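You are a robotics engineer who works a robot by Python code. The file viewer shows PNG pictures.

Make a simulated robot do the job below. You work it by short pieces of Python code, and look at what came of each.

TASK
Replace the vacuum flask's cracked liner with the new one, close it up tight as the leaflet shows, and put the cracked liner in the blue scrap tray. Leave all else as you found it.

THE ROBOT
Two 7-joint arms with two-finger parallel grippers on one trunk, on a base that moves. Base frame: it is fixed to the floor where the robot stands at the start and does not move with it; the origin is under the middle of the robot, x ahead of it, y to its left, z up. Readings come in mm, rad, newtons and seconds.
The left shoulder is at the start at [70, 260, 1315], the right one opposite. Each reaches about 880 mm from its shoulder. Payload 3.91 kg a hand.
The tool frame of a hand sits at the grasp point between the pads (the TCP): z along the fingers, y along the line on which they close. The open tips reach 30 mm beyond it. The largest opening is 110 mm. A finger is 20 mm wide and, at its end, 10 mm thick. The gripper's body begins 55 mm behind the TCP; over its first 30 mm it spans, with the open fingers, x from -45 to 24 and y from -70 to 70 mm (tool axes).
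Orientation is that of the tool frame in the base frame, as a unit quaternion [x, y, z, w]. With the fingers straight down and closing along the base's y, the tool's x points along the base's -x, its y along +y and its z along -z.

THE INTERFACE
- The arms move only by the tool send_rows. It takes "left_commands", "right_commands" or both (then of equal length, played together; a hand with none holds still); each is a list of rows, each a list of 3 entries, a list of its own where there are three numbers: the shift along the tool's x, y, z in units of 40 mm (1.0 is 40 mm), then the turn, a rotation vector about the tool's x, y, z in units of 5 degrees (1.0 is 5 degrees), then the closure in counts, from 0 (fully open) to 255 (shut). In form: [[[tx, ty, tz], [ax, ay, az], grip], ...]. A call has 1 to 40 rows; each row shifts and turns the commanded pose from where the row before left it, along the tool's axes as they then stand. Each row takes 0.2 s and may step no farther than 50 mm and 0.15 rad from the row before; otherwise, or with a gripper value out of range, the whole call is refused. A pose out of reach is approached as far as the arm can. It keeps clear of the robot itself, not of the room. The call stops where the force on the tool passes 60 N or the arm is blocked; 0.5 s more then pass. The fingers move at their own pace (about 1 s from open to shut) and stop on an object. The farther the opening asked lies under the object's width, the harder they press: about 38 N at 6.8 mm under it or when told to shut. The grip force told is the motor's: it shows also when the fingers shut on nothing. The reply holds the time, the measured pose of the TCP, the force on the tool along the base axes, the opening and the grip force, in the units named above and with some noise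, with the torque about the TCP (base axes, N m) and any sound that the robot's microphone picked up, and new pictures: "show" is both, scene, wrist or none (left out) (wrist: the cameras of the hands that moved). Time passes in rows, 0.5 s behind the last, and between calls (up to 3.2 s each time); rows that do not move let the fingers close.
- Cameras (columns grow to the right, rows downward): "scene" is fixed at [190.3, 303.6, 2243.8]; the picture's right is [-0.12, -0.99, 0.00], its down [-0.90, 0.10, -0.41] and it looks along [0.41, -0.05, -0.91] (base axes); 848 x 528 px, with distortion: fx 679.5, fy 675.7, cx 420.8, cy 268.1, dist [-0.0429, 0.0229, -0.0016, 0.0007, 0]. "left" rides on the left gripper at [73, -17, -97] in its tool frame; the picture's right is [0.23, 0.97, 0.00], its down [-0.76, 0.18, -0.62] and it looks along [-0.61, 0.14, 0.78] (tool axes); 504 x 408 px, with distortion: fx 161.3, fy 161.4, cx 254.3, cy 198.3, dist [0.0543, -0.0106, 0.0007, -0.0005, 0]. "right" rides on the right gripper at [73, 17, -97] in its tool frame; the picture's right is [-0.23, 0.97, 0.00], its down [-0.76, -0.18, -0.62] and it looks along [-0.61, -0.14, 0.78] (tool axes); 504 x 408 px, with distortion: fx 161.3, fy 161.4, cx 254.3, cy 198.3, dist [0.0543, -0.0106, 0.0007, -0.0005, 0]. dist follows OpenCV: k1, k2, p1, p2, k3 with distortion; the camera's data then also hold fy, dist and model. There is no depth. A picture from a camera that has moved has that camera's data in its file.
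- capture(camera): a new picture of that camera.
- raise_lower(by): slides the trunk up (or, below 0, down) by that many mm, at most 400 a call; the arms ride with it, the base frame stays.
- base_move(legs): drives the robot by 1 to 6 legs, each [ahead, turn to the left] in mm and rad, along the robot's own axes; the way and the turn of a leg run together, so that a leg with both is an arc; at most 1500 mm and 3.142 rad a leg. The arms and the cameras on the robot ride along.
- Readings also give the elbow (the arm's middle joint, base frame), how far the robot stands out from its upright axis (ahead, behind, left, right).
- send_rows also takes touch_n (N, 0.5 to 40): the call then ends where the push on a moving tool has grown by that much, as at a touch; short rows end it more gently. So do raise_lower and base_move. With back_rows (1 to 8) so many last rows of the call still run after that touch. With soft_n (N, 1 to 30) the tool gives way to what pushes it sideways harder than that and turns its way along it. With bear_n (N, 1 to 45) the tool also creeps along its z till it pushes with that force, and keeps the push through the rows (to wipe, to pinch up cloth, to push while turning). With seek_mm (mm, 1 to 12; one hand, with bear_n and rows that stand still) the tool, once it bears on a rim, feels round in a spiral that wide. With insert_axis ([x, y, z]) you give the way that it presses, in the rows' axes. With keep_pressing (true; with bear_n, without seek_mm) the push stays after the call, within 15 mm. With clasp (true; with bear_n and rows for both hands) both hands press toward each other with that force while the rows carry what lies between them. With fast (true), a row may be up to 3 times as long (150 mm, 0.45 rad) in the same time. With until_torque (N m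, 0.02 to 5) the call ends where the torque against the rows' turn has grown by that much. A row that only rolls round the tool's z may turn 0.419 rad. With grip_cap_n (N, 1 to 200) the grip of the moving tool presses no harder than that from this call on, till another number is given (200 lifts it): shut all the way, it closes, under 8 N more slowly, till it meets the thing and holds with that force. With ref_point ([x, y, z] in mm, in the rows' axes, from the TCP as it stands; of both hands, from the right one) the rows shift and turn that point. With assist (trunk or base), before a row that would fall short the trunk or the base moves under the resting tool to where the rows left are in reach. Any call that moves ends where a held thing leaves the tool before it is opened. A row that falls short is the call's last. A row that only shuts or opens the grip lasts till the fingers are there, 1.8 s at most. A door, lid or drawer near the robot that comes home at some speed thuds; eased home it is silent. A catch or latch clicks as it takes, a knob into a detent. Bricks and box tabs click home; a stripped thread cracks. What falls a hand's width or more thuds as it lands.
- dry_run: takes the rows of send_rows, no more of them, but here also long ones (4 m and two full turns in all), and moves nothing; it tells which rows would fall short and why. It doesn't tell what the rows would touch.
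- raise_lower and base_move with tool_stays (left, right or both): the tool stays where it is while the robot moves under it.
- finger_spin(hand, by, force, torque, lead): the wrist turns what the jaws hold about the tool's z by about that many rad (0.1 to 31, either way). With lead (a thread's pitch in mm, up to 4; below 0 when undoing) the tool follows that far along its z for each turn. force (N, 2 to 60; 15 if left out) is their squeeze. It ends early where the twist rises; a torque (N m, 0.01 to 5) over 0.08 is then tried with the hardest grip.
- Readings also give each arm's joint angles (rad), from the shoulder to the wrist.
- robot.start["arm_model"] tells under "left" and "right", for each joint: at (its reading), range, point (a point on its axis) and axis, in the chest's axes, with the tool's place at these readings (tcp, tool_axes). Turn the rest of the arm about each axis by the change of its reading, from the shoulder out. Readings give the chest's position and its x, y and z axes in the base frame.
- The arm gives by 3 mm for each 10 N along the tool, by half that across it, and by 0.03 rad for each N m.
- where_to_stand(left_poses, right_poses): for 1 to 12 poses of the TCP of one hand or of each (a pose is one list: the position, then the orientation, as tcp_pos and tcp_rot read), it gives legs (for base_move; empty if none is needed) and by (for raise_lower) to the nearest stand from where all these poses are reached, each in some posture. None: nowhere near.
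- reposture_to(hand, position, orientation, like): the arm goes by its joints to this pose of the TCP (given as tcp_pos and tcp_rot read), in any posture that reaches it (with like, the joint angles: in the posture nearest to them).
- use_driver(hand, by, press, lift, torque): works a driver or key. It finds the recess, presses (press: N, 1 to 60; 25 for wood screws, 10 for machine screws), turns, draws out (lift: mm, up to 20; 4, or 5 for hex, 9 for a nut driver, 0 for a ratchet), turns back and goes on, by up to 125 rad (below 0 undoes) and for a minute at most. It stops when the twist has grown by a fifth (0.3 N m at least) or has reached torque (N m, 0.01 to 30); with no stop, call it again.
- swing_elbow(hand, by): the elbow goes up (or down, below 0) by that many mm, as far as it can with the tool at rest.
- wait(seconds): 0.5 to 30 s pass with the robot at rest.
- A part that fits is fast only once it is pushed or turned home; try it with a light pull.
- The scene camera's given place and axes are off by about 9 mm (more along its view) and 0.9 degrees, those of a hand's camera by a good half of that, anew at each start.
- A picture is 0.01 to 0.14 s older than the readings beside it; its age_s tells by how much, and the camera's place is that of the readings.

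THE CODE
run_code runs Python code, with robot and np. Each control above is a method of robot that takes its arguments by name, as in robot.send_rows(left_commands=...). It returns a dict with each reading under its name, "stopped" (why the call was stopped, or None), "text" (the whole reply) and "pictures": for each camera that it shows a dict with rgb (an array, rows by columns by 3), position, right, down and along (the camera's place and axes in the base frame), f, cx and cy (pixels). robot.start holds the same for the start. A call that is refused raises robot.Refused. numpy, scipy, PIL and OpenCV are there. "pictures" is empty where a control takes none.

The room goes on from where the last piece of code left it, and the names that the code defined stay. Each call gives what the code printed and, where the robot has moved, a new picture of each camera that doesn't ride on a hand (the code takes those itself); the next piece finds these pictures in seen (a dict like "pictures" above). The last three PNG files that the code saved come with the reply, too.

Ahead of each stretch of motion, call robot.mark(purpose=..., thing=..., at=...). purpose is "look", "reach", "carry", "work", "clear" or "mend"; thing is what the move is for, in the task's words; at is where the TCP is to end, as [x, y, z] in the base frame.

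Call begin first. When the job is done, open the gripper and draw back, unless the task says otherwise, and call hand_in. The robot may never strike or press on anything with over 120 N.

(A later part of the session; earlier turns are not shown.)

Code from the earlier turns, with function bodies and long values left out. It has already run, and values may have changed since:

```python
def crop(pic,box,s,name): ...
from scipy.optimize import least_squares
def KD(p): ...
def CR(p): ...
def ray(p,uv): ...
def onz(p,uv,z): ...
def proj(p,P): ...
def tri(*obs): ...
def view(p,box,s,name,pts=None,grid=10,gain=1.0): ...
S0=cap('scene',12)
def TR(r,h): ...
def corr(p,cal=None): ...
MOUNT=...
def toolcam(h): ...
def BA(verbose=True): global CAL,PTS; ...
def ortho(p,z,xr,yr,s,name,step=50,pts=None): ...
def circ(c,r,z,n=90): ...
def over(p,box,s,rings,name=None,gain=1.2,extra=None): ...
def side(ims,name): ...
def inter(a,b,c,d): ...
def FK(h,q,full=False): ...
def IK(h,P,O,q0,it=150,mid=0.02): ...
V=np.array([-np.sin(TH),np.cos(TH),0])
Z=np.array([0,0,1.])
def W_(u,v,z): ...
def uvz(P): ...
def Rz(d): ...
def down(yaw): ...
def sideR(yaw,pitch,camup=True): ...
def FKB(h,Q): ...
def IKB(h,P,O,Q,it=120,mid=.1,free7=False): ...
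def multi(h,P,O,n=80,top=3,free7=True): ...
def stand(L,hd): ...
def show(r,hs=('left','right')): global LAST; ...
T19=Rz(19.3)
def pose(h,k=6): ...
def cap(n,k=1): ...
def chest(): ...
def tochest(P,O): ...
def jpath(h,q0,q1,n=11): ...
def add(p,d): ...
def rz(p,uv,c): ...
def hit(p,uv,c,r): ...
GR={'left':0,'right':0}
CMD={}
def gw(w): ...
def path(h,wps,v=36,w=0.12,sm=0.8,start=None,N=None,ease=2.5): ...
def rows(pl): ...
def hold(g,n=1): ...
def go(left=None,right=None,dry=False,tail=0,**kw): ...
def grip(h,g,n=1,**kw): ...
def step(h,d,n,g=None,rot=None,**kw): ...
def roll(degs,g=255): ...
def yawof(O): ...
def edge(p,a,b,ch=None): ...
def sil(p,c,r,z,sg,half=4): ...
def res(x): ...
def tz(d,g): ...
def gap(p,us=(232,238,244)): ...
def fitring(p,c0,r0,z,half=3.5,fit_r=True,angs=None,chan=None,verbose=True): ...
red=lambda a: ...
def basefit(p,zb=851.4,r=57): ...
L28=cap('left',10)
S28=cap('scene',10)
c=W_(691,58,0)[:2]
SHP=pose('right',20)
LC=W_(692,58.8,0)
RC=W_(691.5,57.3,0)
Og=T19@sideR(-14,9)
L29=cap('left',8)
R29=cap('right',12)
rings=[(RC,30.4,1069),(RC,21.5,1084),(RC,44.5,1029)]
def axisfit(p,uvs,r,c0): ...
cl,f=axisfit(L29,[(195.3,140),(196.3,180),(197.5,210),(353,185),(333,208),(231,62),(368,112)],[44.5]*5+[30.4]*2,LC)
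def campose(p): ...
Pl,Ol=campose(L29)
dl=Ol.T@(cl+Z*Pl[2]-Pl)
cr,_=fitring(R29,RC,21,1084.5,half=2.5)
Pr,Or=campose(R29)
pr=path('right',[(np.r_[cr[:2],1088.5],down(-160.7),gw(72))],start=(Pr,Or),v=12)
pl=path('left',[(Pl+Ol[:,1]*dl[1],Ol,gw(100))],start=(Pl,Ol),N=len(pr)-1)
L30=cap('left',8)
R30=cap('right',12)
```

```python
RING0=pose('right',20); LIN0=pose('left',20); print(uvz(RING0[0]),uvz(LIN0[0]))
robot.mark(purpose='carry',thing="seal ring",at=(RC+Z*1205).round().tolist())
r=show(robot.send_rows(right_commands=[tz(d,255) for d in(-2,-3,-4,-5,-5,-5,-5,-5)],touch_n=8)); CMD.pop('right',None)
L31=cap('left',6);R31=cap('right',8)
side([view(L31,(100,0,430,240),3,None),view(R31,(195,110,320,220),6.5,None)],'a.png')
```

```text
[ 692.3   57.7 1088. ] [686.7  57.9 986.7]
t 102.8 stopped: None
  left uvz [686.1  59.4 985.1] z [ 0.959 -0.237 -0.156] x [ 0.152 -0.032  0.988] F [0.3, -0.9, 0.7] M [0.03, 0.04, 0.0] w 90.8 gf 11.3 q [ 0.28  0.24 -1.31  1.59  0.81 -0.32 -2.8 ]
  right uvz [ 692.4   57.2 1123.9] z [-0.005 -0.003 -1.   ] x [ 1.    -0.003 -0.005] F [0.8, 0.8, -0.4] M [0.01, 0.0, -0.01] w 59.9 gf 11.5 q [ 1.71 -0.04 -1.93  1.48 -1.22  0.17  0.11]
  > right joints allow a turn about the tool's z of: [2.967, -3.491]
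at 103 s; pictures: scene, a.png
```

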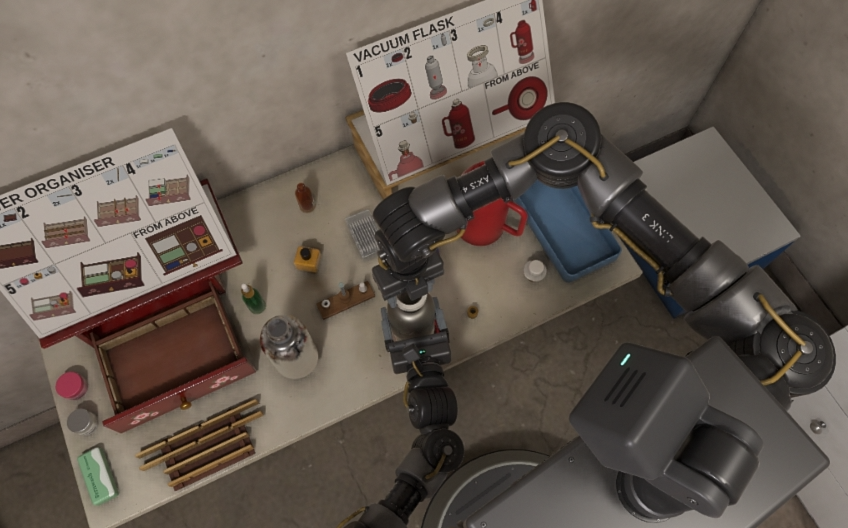

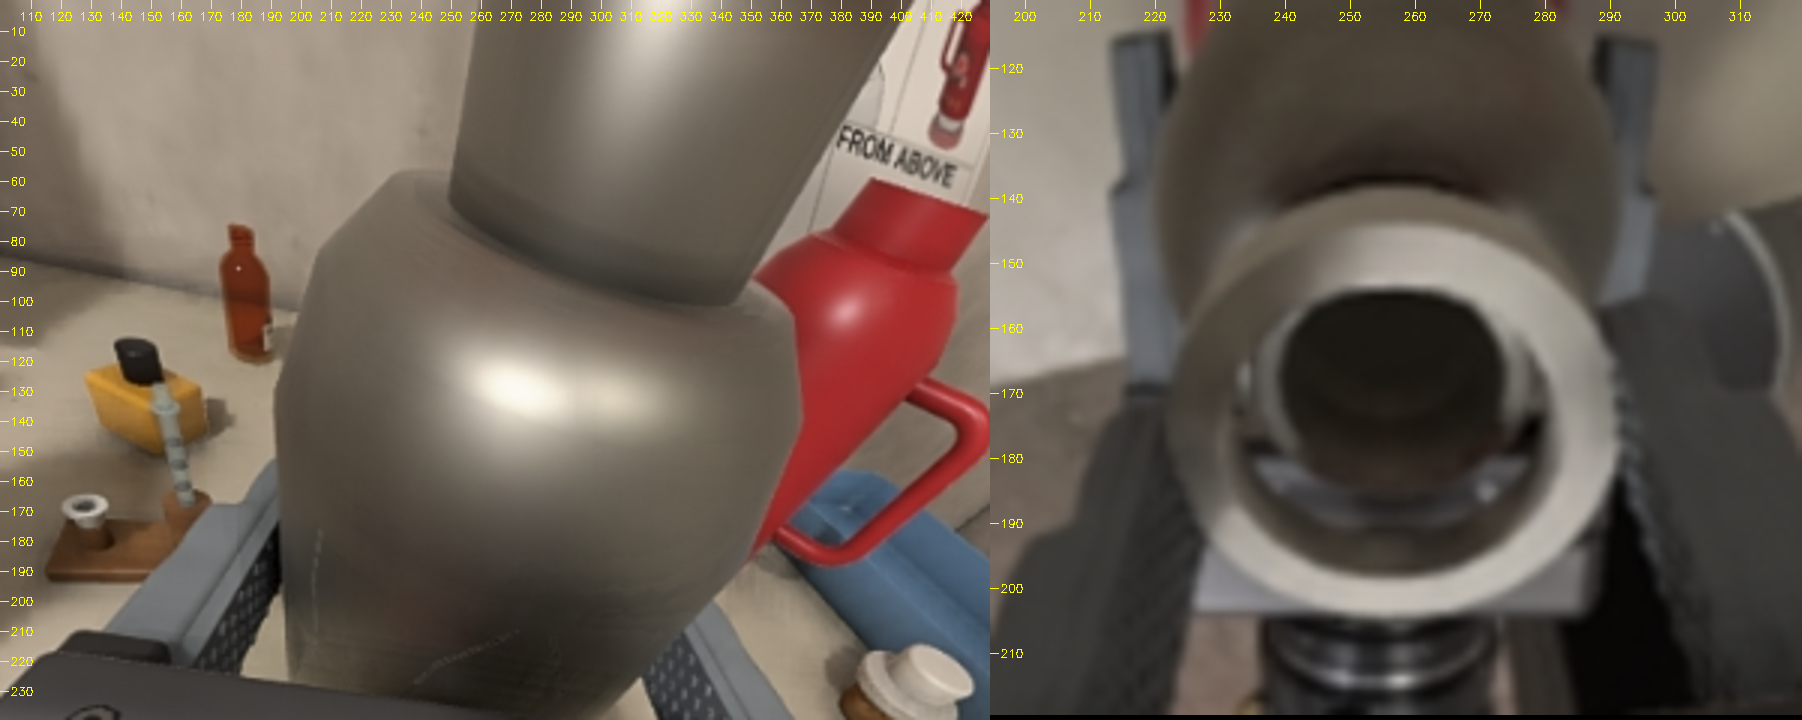

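```python
robot.mark(purpose='carry',thing="cracked liner",at=(LIN0[0]+Z*45).round().tolist())
pr=path('right',[(np.r_[RING0[0][:2],1205],RING0[1],255)],v=18)
pl=path('left',[(LIN0[0]+Z*45,LIN0[1],255)],start=LIN0,v=10); pl=[pl[0]]*2+pl
r=go(left=pl,right=pr,tail=2)
L32=cap('left',6);R32=cap('right',8);S32=cap('scene',6)
side([view(L32,(100,0,430,240),3,None),view(S32,(365,270,455,375),6.5,None)],'a.png')
```

```text
t 105.1 stopped: None
  left uvz [ 687.2   58.  1031.6] z [ 0.959 -0.24  -0.154] x [ 0.151 -0.032  0.988] F [-0.2, 0.2, -2.3] M [-0.01, 0.03, 0.0] w 90.8 gf 11.9 q [ 0.3   0.26 -1.3   1.73  0.82 -0.42 -2.88]
  right uvz [ 692.1   60.3 1204.8] z [-0.005 -0.003 -1.   ] x [ 1.    -0.003 -0.005] F [-0.9, -0.2, -0.7] M [0.02, 0.0, 0.01] w 59.9 gf 11.1 q [ 1.88 -0.04 -1.9   1.53 -1.24  0.33  0.15]
  > left joints allow a turn about the tool's z of: [0.175, -4.538]
  > right joints allow a turn about the tool's z of: [2.793, -3.491]
   err left [ 0.5  0.1 -0.1] [ 0.09 -0.04  0.02]
   err right [-0.2  2.6 -0.2] [-0.03 -0.11 -0.07]
at 105 s; pictures: scene, a.png
```

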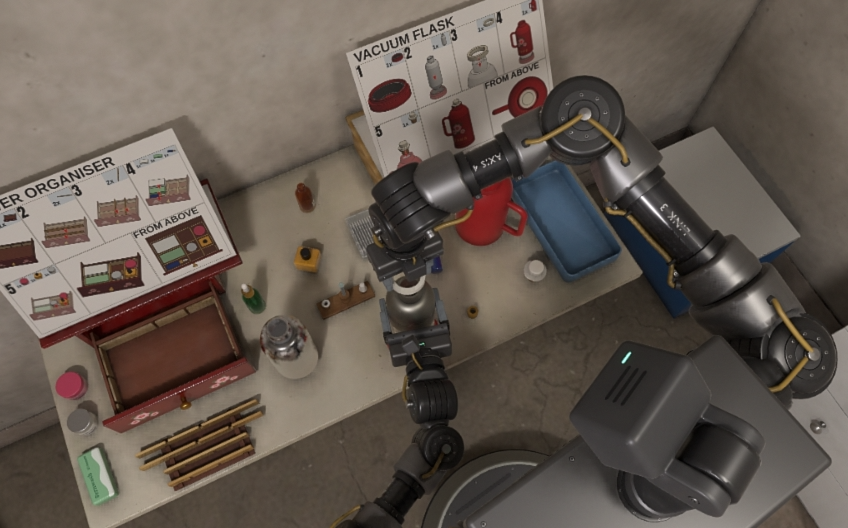

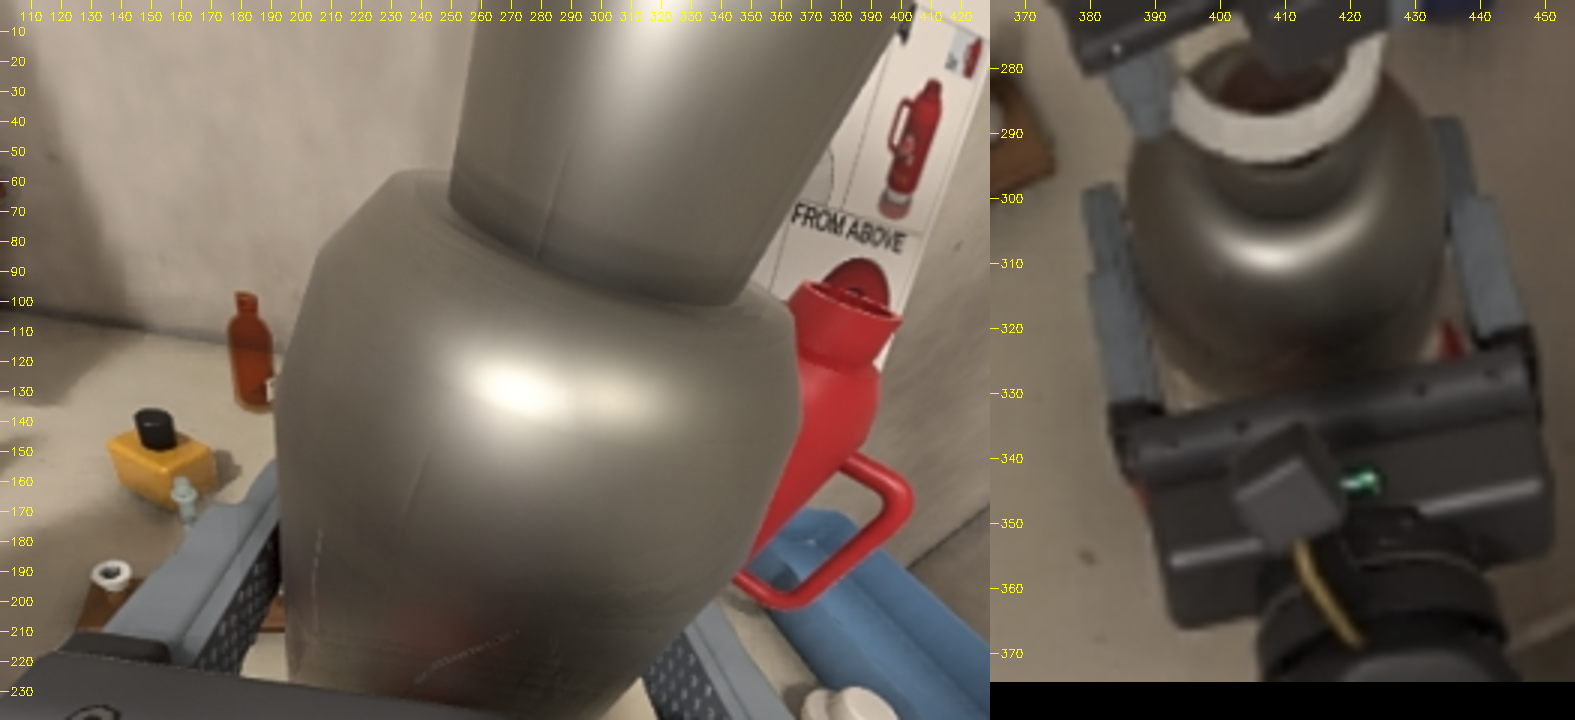

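```python
S=corr(S0); print('blue bottle end',[uvz(onz(S,uv,862)) for uv in((430,271.5),(441.5,270.5))],'gold',uvz(PTS['gold']))
OL=W_(745,-118,0)
Op=Rz(-24)@LIN0[1]
off=Rz(-24)@(W_(691,57,0)-np.r_[LIN0[0][:2],0])
robot.mark(purpose='carry',thing="cracked liner",at=(OL-off+Z*975).round().tolist())
pl=path('left',[(W_(715,-35,1034),Rz(-13)@LIN0[1],255),(OL-off+Z*1020,Op,255),(OL-off+Z*986,Op,255,12)],v=26)
go(left=pl,dry=True); r=go(left=pl)
r=step('left',[0,0,-18],10,touch_n=3)
R33=cap('right',12);S33=cap('scene',8)
side([view(R33,(120,40,400,230),3.5,None),view(S33,(400,200,560,340),5,None)],'a.png')
```

```text
blue bottle end [array([805.5, -42.5, 862. ]), array([796.4, -66.3, 862. ])] gold [682.6 -82.5 863.8]
12 rows; every row is in reach
t 107.9 stopped: None
  left uvz [ 742.5 -115.3  982.7] z [ 0.779 -0.608 -0.154] x [ 0.127 -0.088  0.988] F [0.5, -0.3, -2.3] M [-0.01, 0.07, 0.01] w 90.8 gf 11.7 q [ 0.52 -0.03 -1.38  1.15  0.39 -0.13 -2.56]
  > left joints allow a turn about the tool's z of: [1.396, -1.222]
   err left [ 1.1  0.1 -3.3] [-0.04  0.03  0.13]
t 109.6 stopped: stopped in row 6 (left hand): the force on the tool changed by as much as was asked; the commanded pose now lies on the row's line, as far along as the tool got
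  left uvz [ 742.  -115.9  977.5] z [ 0.779 -0.607 -0.156] x [ 0.128 -0.089  0.988] F [0.5, -0.4, -3.0] M [0.0, 0.02, 0.0] w 90.8 gf 11.7 q [ 0.52 -0.04 -1.38  1.13  0.39 -0.11 -2.55]
  > left joints allow a turn about the tool's z of: [1.396, -1.222]
  > stopped in row 6 (left hand): the force on the tool changed by as much as was asked; the commanded pose now lies on the row's line, as far along as the tool got
at 110 s; pictures: scene, a.png
```

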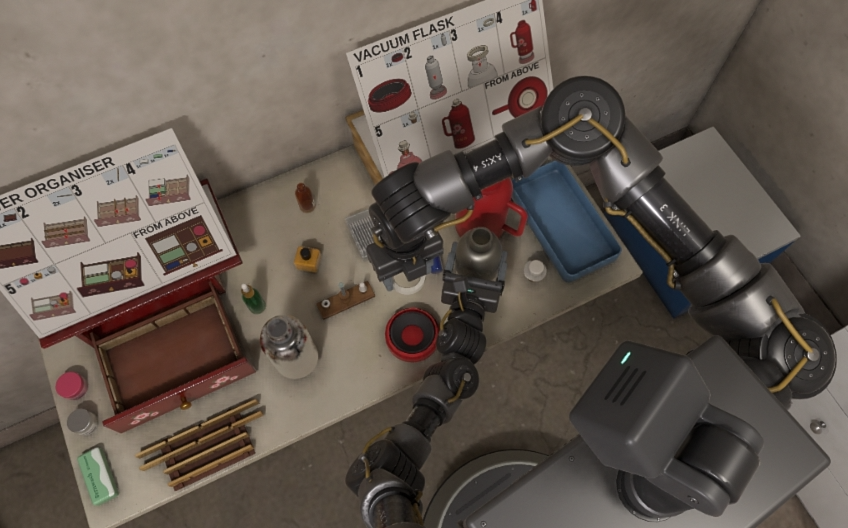

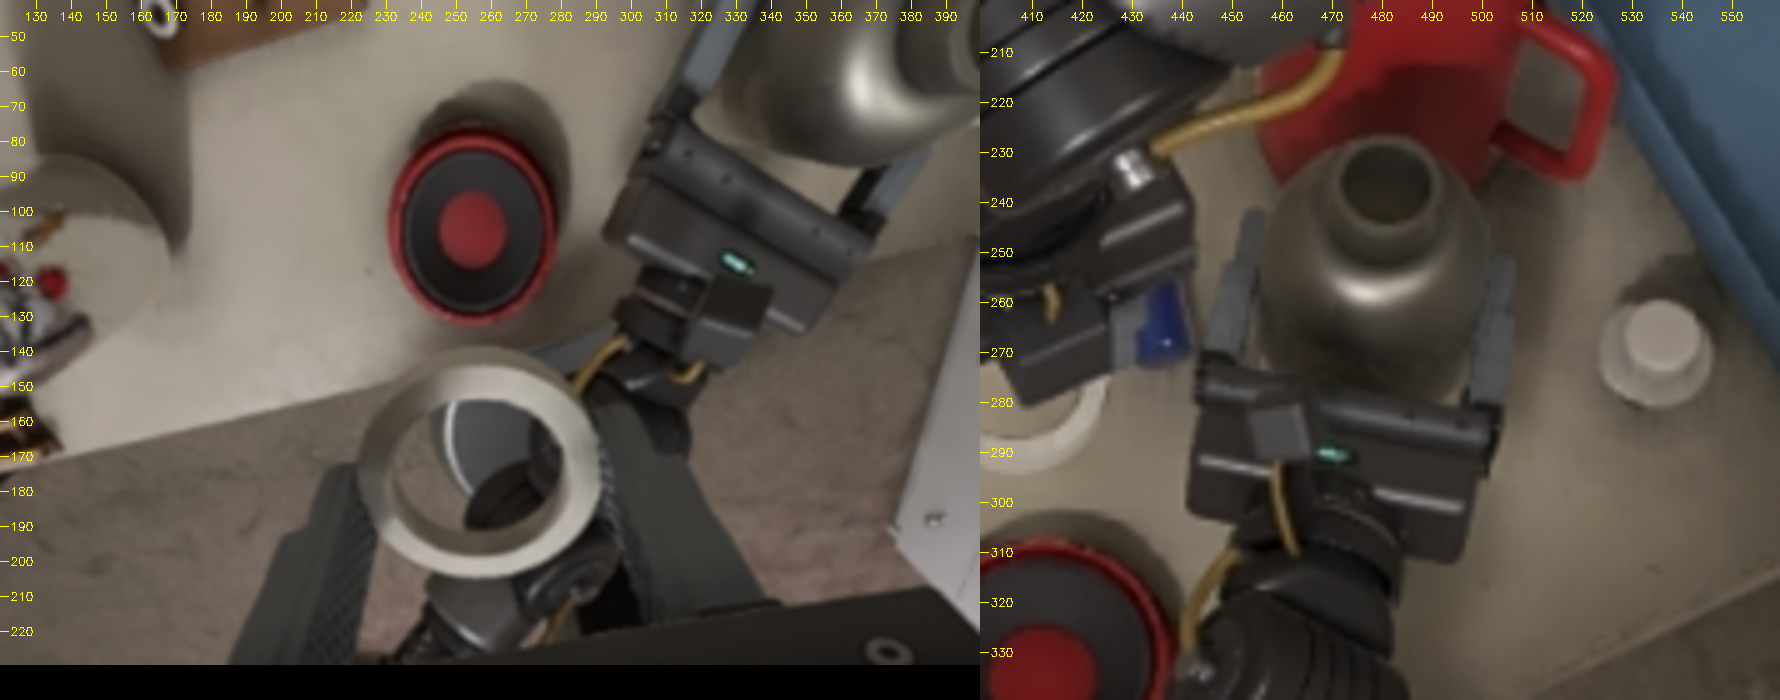

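```python
robot.mark(purpose='clear',thing="cracked liner",at=W_(665,-55,992).round().tolist())
P,O=pose('left',10)
r=show(robot.send_rows(left_commands=[[(O.T@(-Z*1.0)/40).tolist(),[0,0,0],255],tz(0,0)]),['left']); GR['left']=0
P,O=pose('left',20); print(uvz(P)); ZL=P[2]
NL=W_(748.9,295.8,0); On=T19@sideR(3,9)
robot.mark(purpose='reach',thing="new liner",at=(NL+Z*980-On[:,2]*75).round().tolist())
pl=path('left',[(P-O[:,2]*95,O,0,22),(W_(640,130,992),T19@sideR(-14,9),0),(W_(645,280,992),On,0),(NL+Z*980-On[:,2]*75,On,0,18)],start=(P,O))
go(left=pl,dry=True); r=go(left=pl)
L34=cap('left',10);S34=cap('scene',8);R34=cap('right',12)
over(L34,(130,0,400,240),5,[(NL,45,1018),(NL,21.5,1074),(NL,45,880)],'a.png')
```

```text
t 110.3 stopped: None
  left uvz [ 743.5 -115.8  977.2] z [ 0.78  -0.605 -0.157] x [ 0.129 -0.09   0.988] F [-0.1, -0.4, 0.2] M [-0.02, -0.02, -0.01] w 110.0 gf 0.1 q [ 0.52 -0.04 -1.38  1.12  0.39 -0.11 -2.55]
  > left joints allow a turn about the tool's z of: [1.396, -1.222]
[ 741.9 -115.2  978.7]
18 rows; every row is in reach
t 114.6 stopped: None
  left uvz [674.9 292.3 991.7] z [ 0.986  0.054 -0.159] x [0.159 0.009 0.987] F [-0.4, -0.8, 0.6] M [0.0, 0.02, 0.01] w 110.0 gf 0.0 q [ 0.21  0.61 -1.16  1.73  0.9  -0.34 -2.62]
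  > left joints allow a turn about the tool's z of: [0.524, -6.109]
   err left [-0.   0.3 -0. ] [-0.01  0.18  0.11]
at 115 s; pictures: scene, a.png
```

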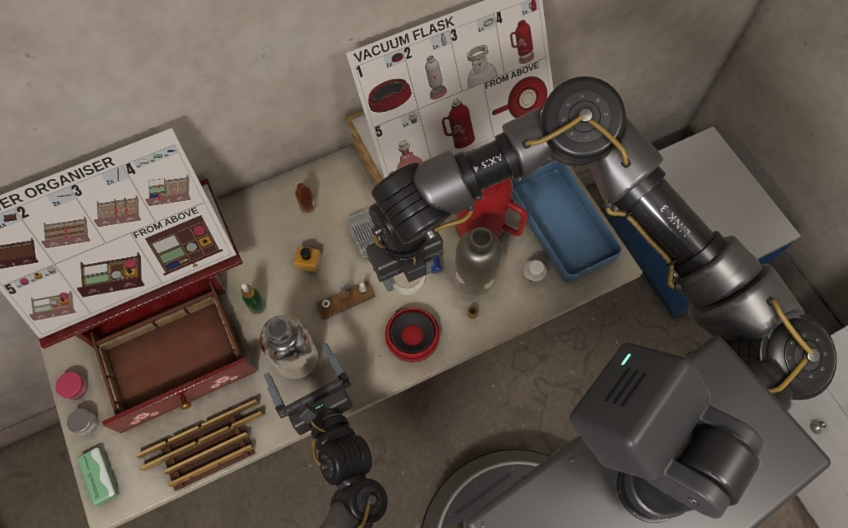

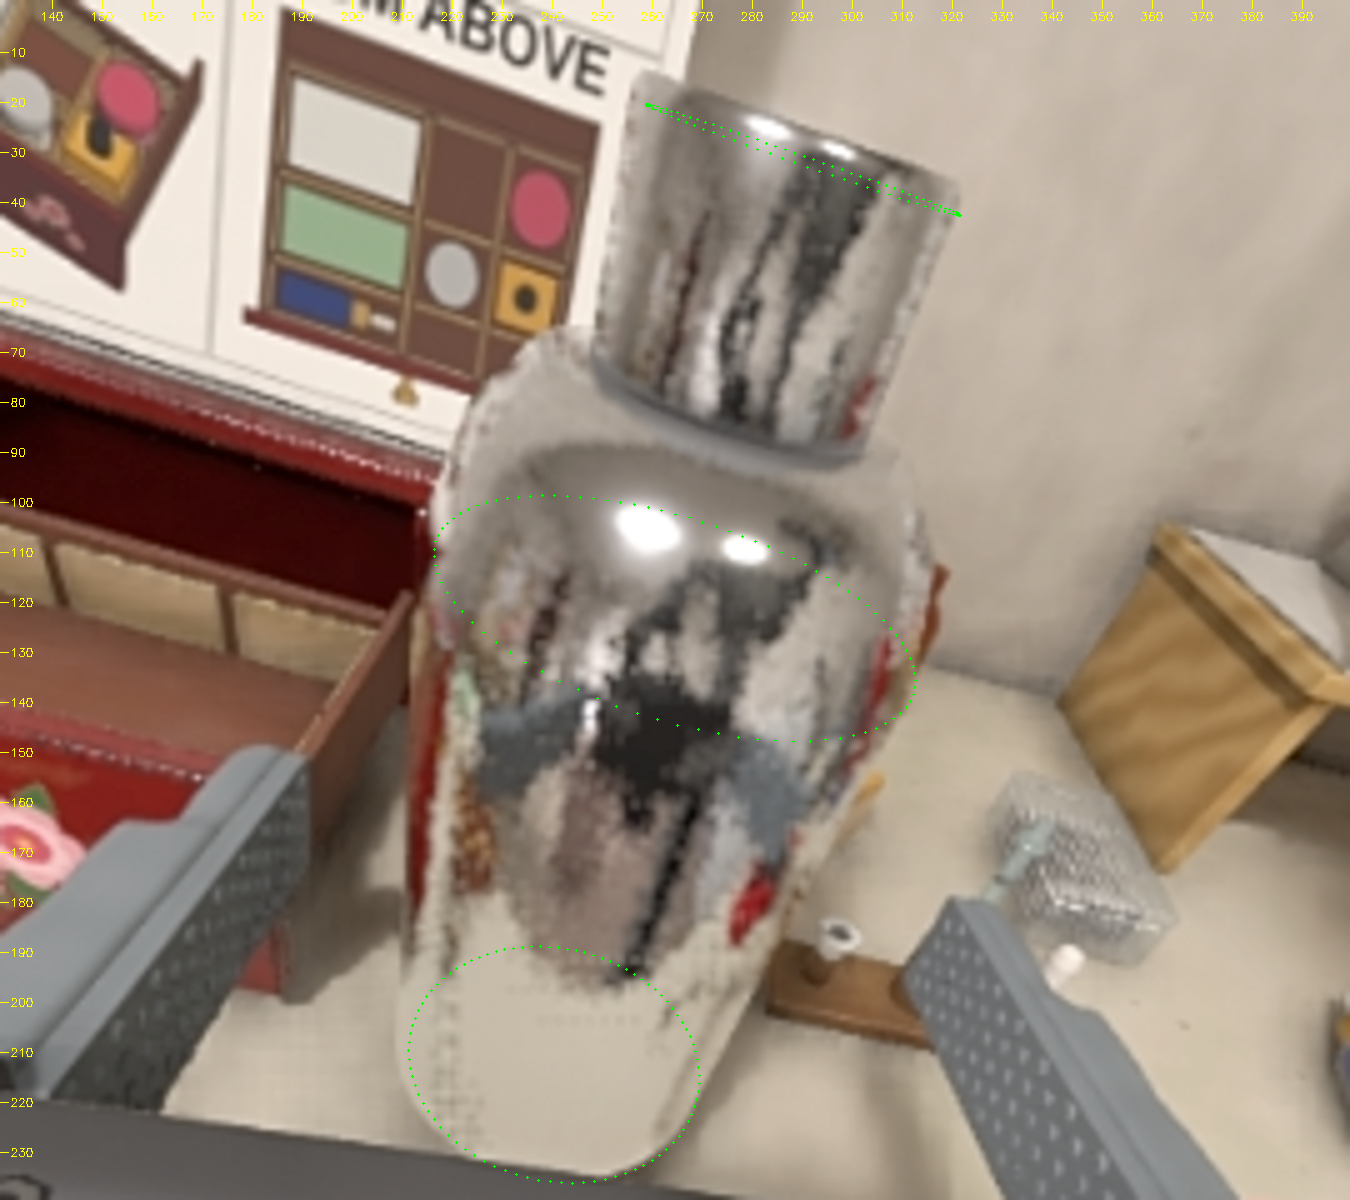

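```python
cn,f=axisfit(L34,[(255.7,19),(249,66),(321.3,42),(304,85),(215.7,104),(209.7,195),(273,213)],[21.5]*4+[45]*3,NL); print(uvz(cn),f)
cb,rb=fitring(R34,RC,20,857,half=6,chan=red); cb2,rb2=fitring(R34,RC,49,883,half=5,chan=red)
fitring(S34,RC,20,857,half=6,chan=red)
Pl,Ol=campose(L34)
robot.mark(purpose='reach',thing="new liner",at=(cn+Z*979).round().tolist())
tgt=np.r_[cn[:2],978.5]-On[:,2]*5; tgt[2]=978.7
r=go(left=path('left',[(tgt,On,gw(104))],start=(Pl,Ol),v=16))
grip('left',255,grip_cap_n=16)
L35=cap('left',8)
side([view(L32,(160,0,430,240),3.2,None),view(L35,(160,0,430,240),3.2,None)],'a.png')
```

```text
[745.2 297.    0. ] [ 0.5  0.1  0.2 -0.2 -1.4  0.9  0.2]
ring [690.8  57.3 857. ] r 22.36 res 0.18
ring [690.9  57.5 883. ] r 47.07 res 0.11
ring [692.2  56.6 857. ] r 22.39 res 0.18
t 116.8 stopped: None
  left uvz [742.8 295.8 976.6] z [ 0.987  0.051 -0.155] x [0.155 0.009 0.988] F [0.7, 0.1, 0.2] M [0.01, 0.01, -0.02] w 104.0 gf 0.2 q [ 0.32  0.52 -1.13  1.5   0.77 -0.31 -2.5 ]
  > left joints allow a turn about the tool's z of: [0.698, -5.585]
   err left [ 2.6 -1.  -2.1] [-0.06 -0.07 -0.06]
t 118.0 stopped: None
  left uvz [742.7 295.7 976.5] z [ 0.987  0.046 -0.156] x [0.155 0.01  0.988] F [-0.5, -0.4, 0.1] M [-0.06, 0.01, -0.02] w 88.9 gf 15.9 q [ 0.33  0.52 -1.13  1.5   0.76 -0.31 -2.49]
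  > left joints allow a turn about the tool's z of: [0.698, -5.585]
at 118 s; pictures: scene, a.png
```

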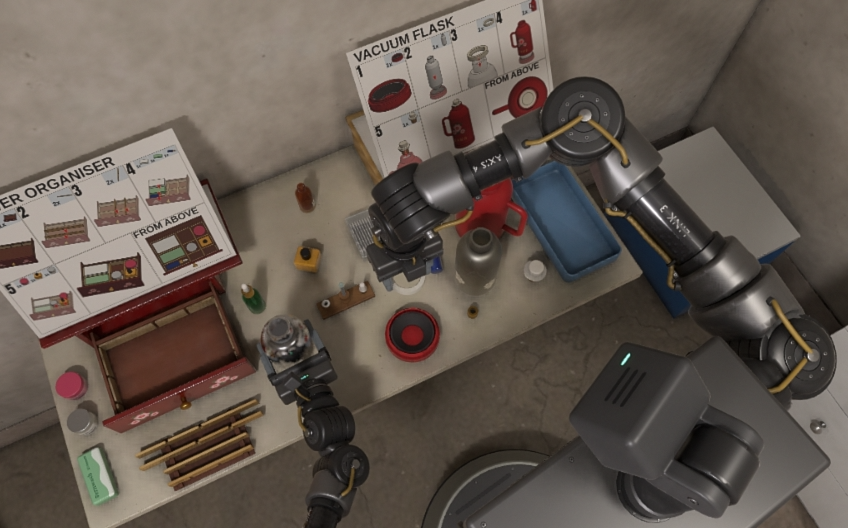

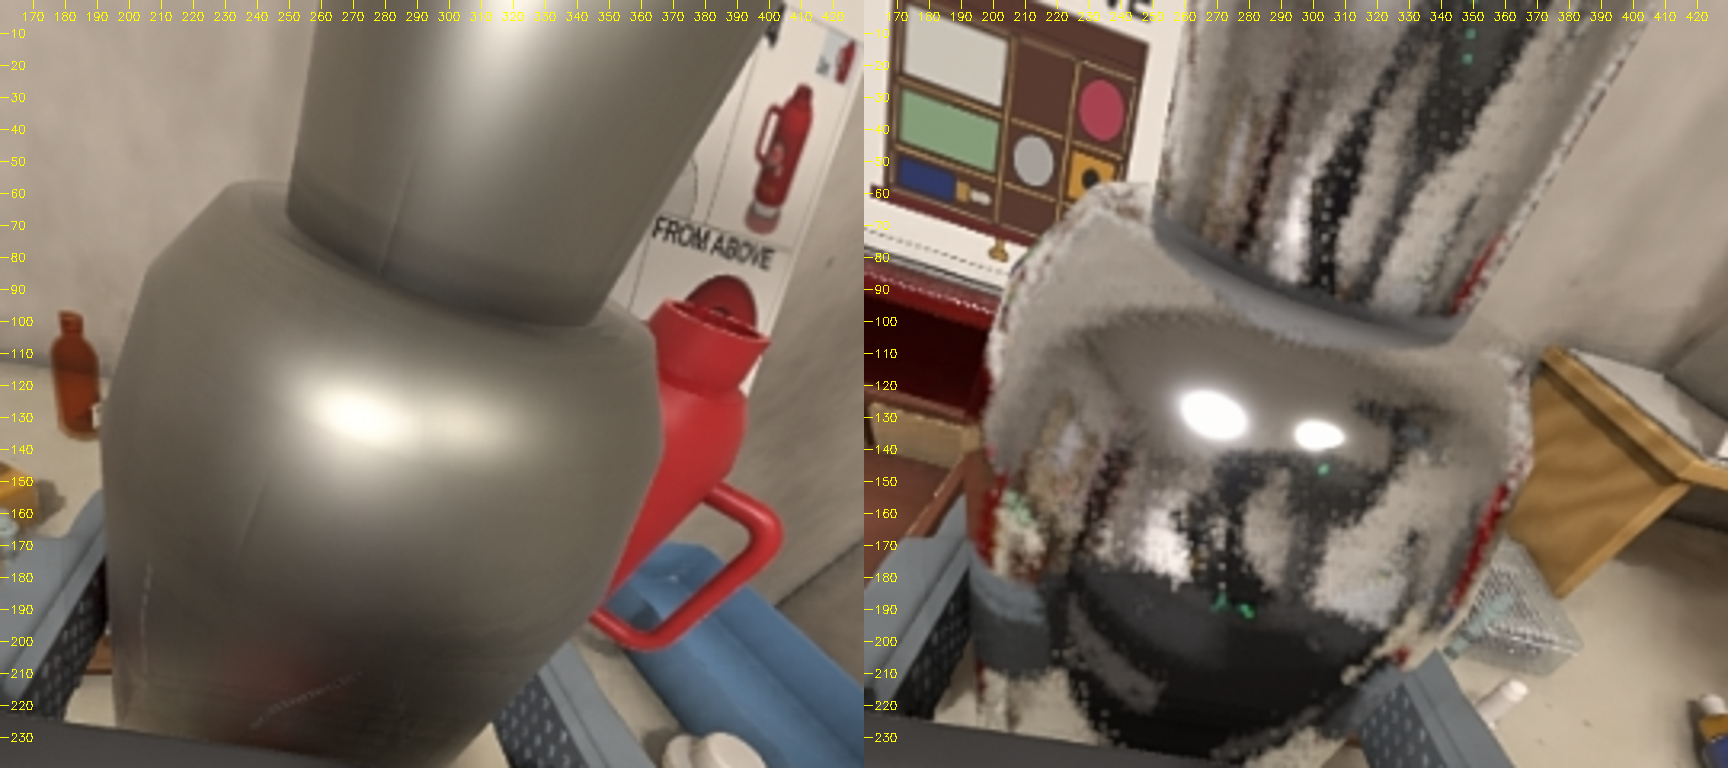

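```python
P,O=pose('left',20)
robot.mark(purpose='carry',thing="new liner",at=LIN0[0].round().tolist())
pl=path('left',[(P+Z*50,O,255,14),(W_(706,180,1040),T19@sideR(-6,9),255),(LIN0[0]+Z*52,LIN0[1],255,24),(LIN0[0]+Z*24,LIN0[1],255,10)],start=(P,O),v=28)
r=go(left=pl)
R36=cap('right',10);S36=cap('scene',8); print(uvz(pose('left',20)[0]),uvz(LIN0[0]))
side([view(R32,(195,70,320,200),5,None),view(R36,(195,70,320,200),5,None),view(S36,(365,270,455,375),6,None)],'a.png')
```

```text
t 121.8 stopped: None
  left uvz [ 688.4   54.3 1008.7] z [ 0.958 -0.238 -0.158] x [ 0.155 -0.034  0.987] F [-0.2, -0.1, -2.4] M [-0.01, 0.03, 0.0] w 88.9 gf 14.7 q [ 0.3   0.25 -1.31  1.66  0.83 -0.38 -2.85]
  > left joints allow a turn about the tool's z of: [0.349, -4.189]
   err left [ 1.8 -3.6 -2. ] [0.24 0.17 0.1 ]
[ 686.9   55.7 1008.6] [686.7  57.9 986.7]
at 122 s; pictures: scene, a.png
```

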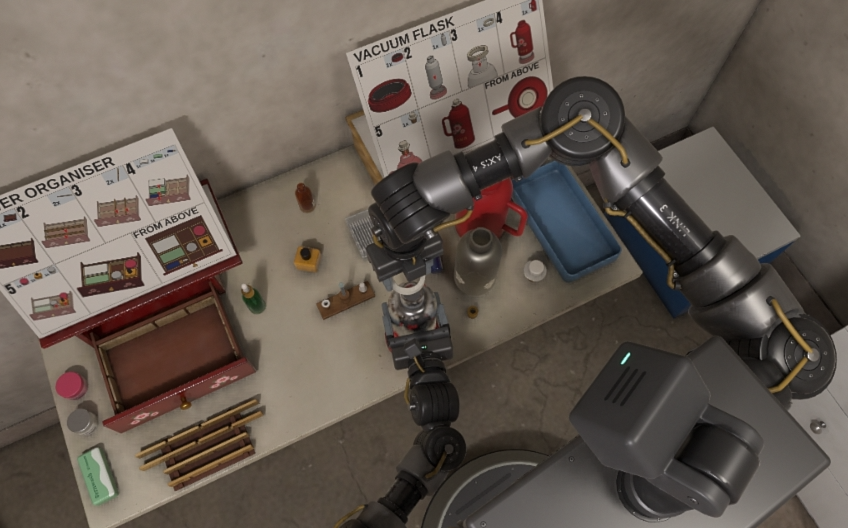

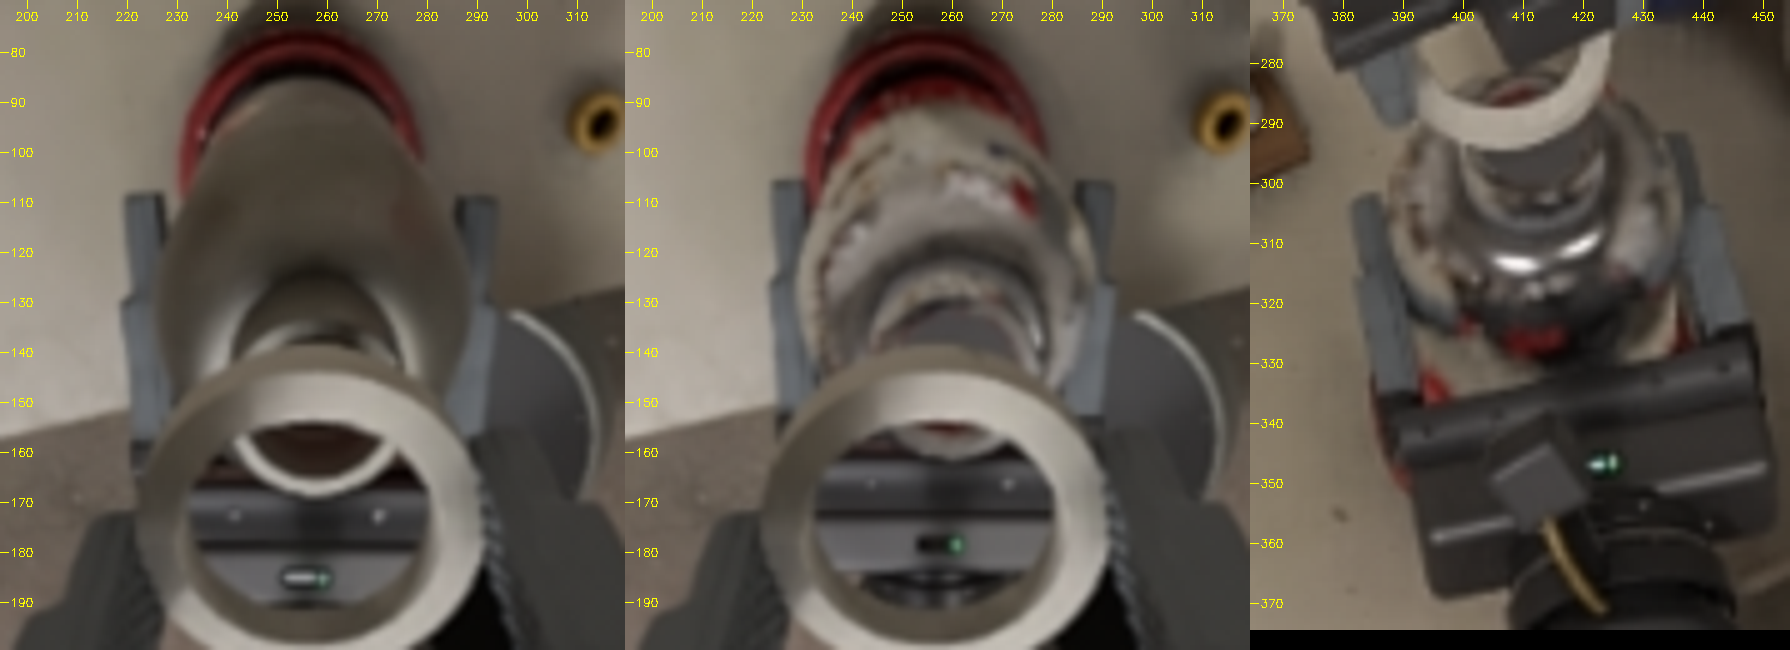

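```python
P,O=pose('left',20)
ds=[V*1.4-Z*3,V*1.4-Z*4,-Z*4,-Z*3]+[-Z*2]*8
r=show(robot.send_rows(left_commands=[[(O.T@d/40).tolist(),[0,0,0],255] for d in ds],touch_n=5),['left']); CMD.pop('left',None)
print(uvz(pose('left',20)[0]),uvz(LIN0[0]))
R37=cap('right',10);L37=cap('left',8)
side([view(R37,(195,70,320,200),5,None),view(L37,(160,0,430,240),3,None)],'a.png')
```

```text
t 124.5 stopped: stopped in row 11 (left hand): the force on the tool changed by as much as was asked; the commanded pose now lies on the row's line, as far along as the tool got
  left uvz [688.9  58.5 983.5] z [ 0.959 -0.234 -0.161] x [ 0.157 -0.036  0.987] F [-0.4, 0.3, -2.6] M [0.01, 0.0, 0.01] w 88.9 gf 15.3 q [ 0.28  0.24 -1.31  1.58  0.81 -0.32 -2.8 ]
  > left joints allow a turn about the tool's z of: [0.698, -4.014]
  > stopped in row 11 (left hand): the force on the tool changed by as much as was asked; the commanded pose now lies on the row's line, as far along as the tool got
[687.8  59.2 987.4] [686.7  57.9 986.7]
at 124 s; pictures: scene, a.png
```

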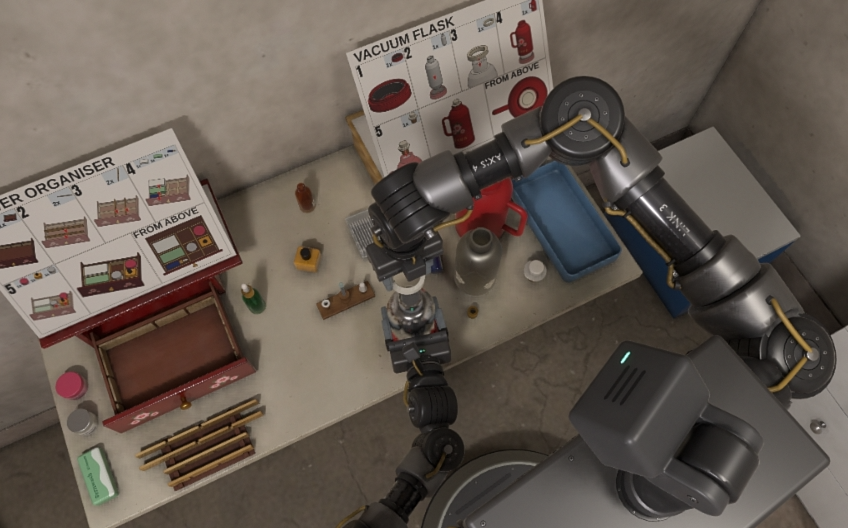

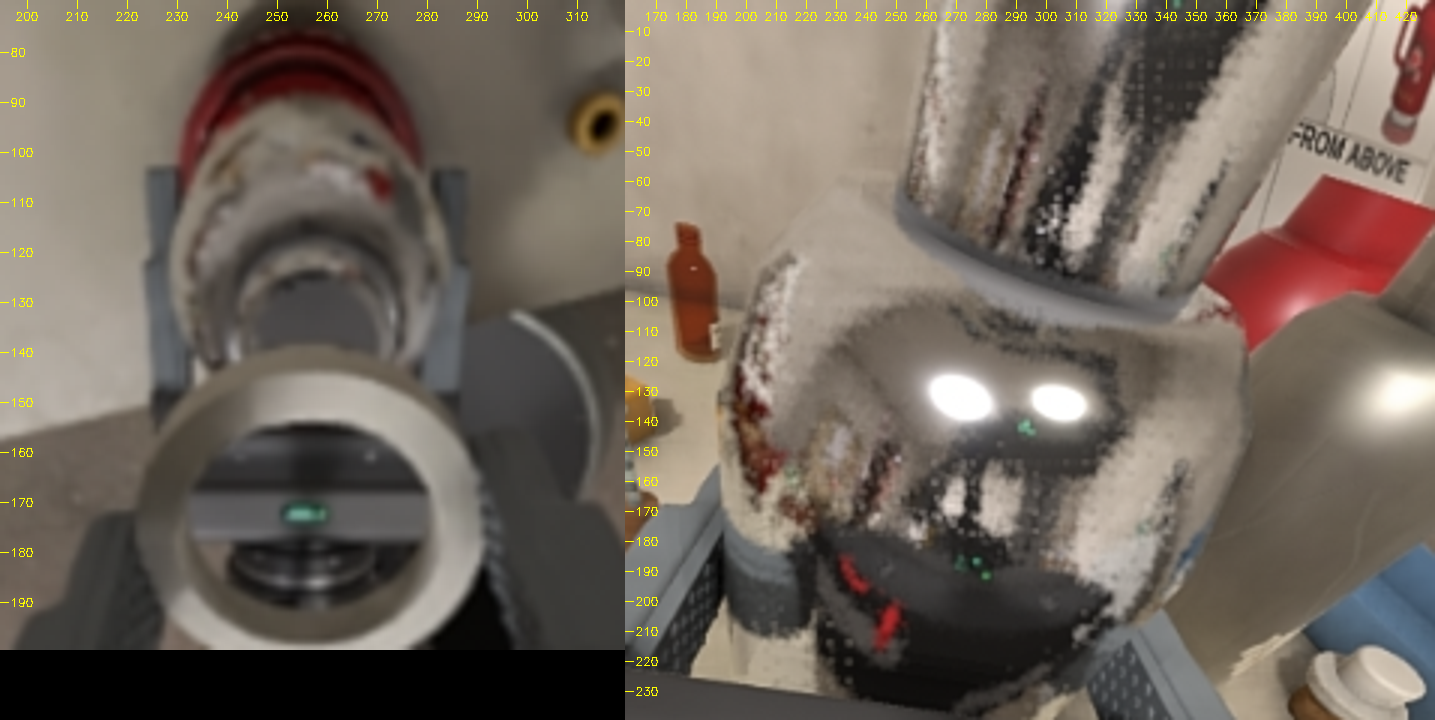

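```python
r=step('left',[0,0,-1.5],2); print(uvz(pose('left',20)[0]))
robot.mark(purpose='carry',thing="seal ring",at=(RING0[0]+Z*36).round().tolist())
CMD.pop('right',None)
r=go(right=path('right',[(RING0[0]+Z*36,RING0[1],255)],v=16))
R38=cap('right',12);L38=cap('left',8)
side([view(R31,(205,120,310,220),7,None,gain=1.3),view(R38,(205,120,310,220),7,None,gain=1.3)],'a.png')
side([view(L31,(160,0,430,240),3,None),view(L38,(160,0,430,240),3,None)],'b.png')
```

```text
t 124.9 stopped: None
  left uvz [687.3  58.7 984.7] z [ 0.959 -0.235 -0.155] x [ 0.151 -0.036  0.988] F [0.7, 0.3, -1.3] M [0.04, -0.02, 0.02] w 88.9 gf 15.2 q [ 0.28  0.24 -1.31  1.58  0.81 -0.32 -2.8 ]
  > left joints allow a turn about the tool's z of: [0.698, -4.014]
[686.7  59.8 987.5]
t 126.9 stopped: None
  right uvz [ 691.7   59.7 1124.1] z [-0.005 -0.003 -1.   ] x [ 1.    -0.003 -0.005] F [1.0, -0.6, -0.7] M [-0.03, 0.02, 0.0] w 59.9 gf 11.7 q [ 1.73 -0.06 -1.97  1.49 -1.17  0.2   0.13]
  > right joints allow a turn about the tool's z of: [2.967, -3.491]
   err right [-0.6  2.   0.1] [-0.03 -0.11 -0.07]
at 127 s; pictures: scene, a.png, b.png
```

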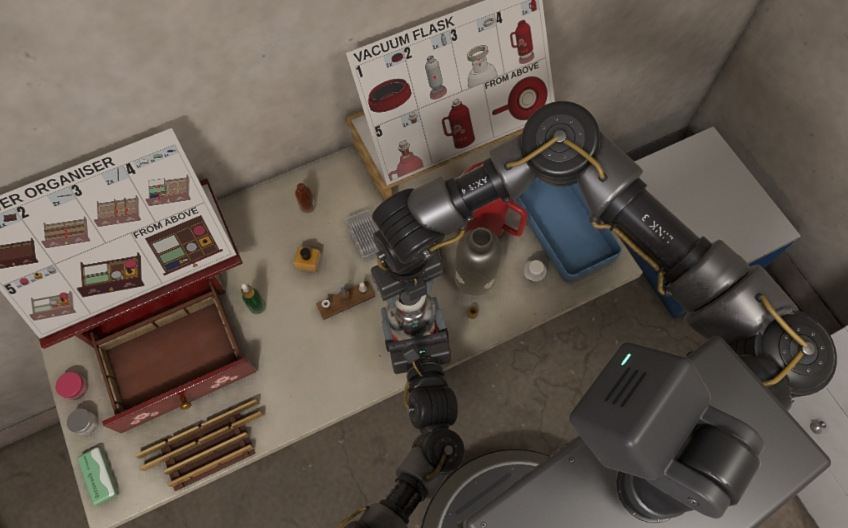

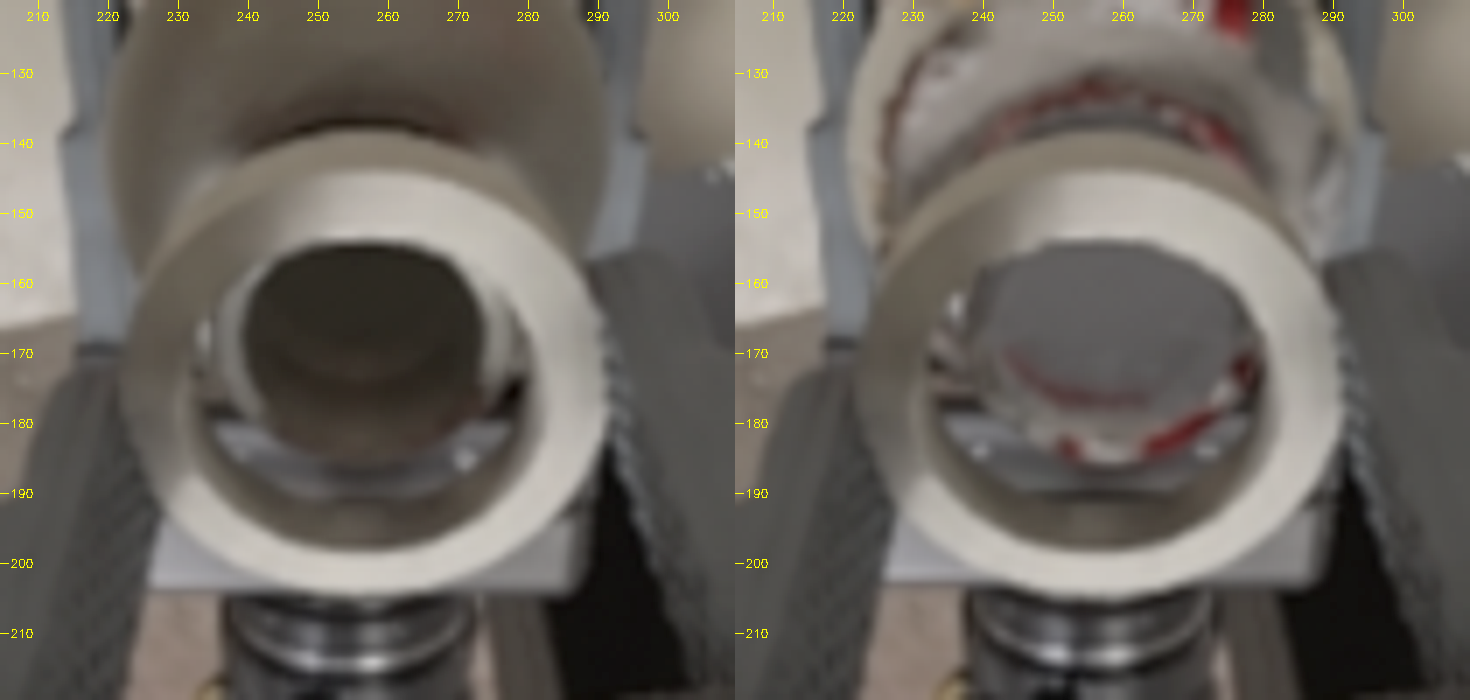

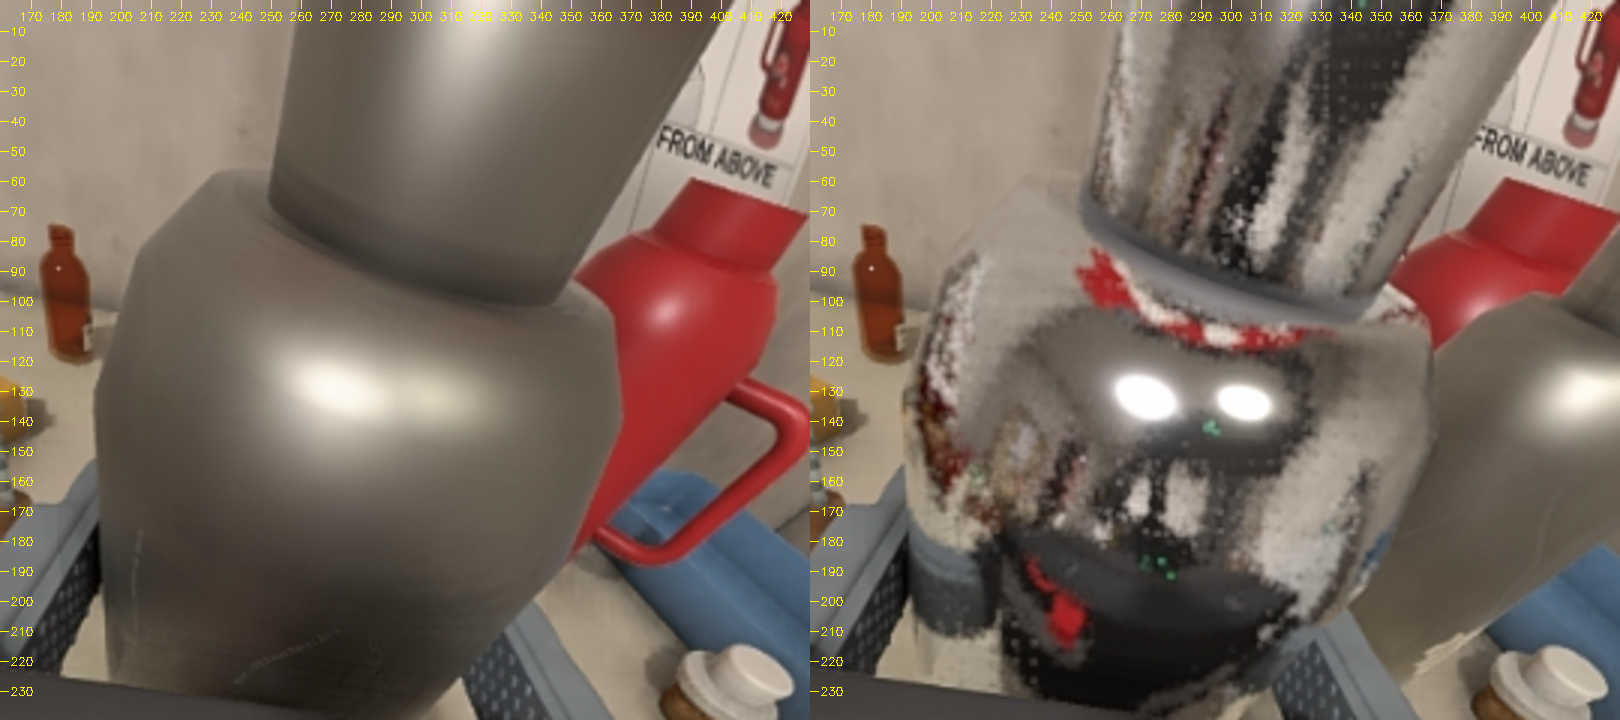

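```python
P,O=pose('right',10)
ds=[-V*1.1-Z*2]+[-Z*2.5]*3+[-Z*2]*2+[-Z*4]*4+[-Z*2]*2+[-Z*1.5]*5
r=show(robot.send_rows(right_commands=[[(O.T@d/40).tolist(),[0,0,0],255] for d in ds],touch_n=4)); CMD.pop('right',None)
print(uvz(pose('right',20)[0]),uvz(RING0[0]))
R39=cap('right',10);L39=cap('left',8)
side([view(L39,(160,0,430,240),3,None),view(R39,(205,120,310,220),7,None,gain=1.3)],'a.png')
```

```text
t 129.4 stopped: stopped in row 10 (right hand): the force on the tool changed by as much as was asked; the commanded pose now lies on the row's line, as far along as the tool got
  left uvz [686.5  57.8 985.2] z [ 0.96  -0.236 -0.153] x [ 0.15  -0.03   0.988] F [0.9, -0.4, 0.5] M [-0.05, -0.01, 0.02] w 89.0 gf 15.2 q [ 0.28  0.24 -1.31  1.58  0.81 -0.31 -2.79]
  right uvz [ 691.4   57.2 1102.2] z [-0.009 -0.007 -1.   ] x [ 1.    -0.001 -0.009] F [-1.2, 0.7, -0.4] M [-0.02, 0.0, 0.06] w 58.9 gf 11.6 q [ 1.69 -0.07 -2.    1.46 -1.16  0.18  0.12]
  > right joints allow a turn about the tool's z of: [2.967, -3.316]
  > stopped in row 10 (right hand): the force on the tool changed by as much as was asked; the commanded pose now lies on the row's line, as far along as the tool got
[ 692.5   57.  1101.3] [ 692.3   57.7 1088. ]
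at 129 s; pictures: scene, a.png
```

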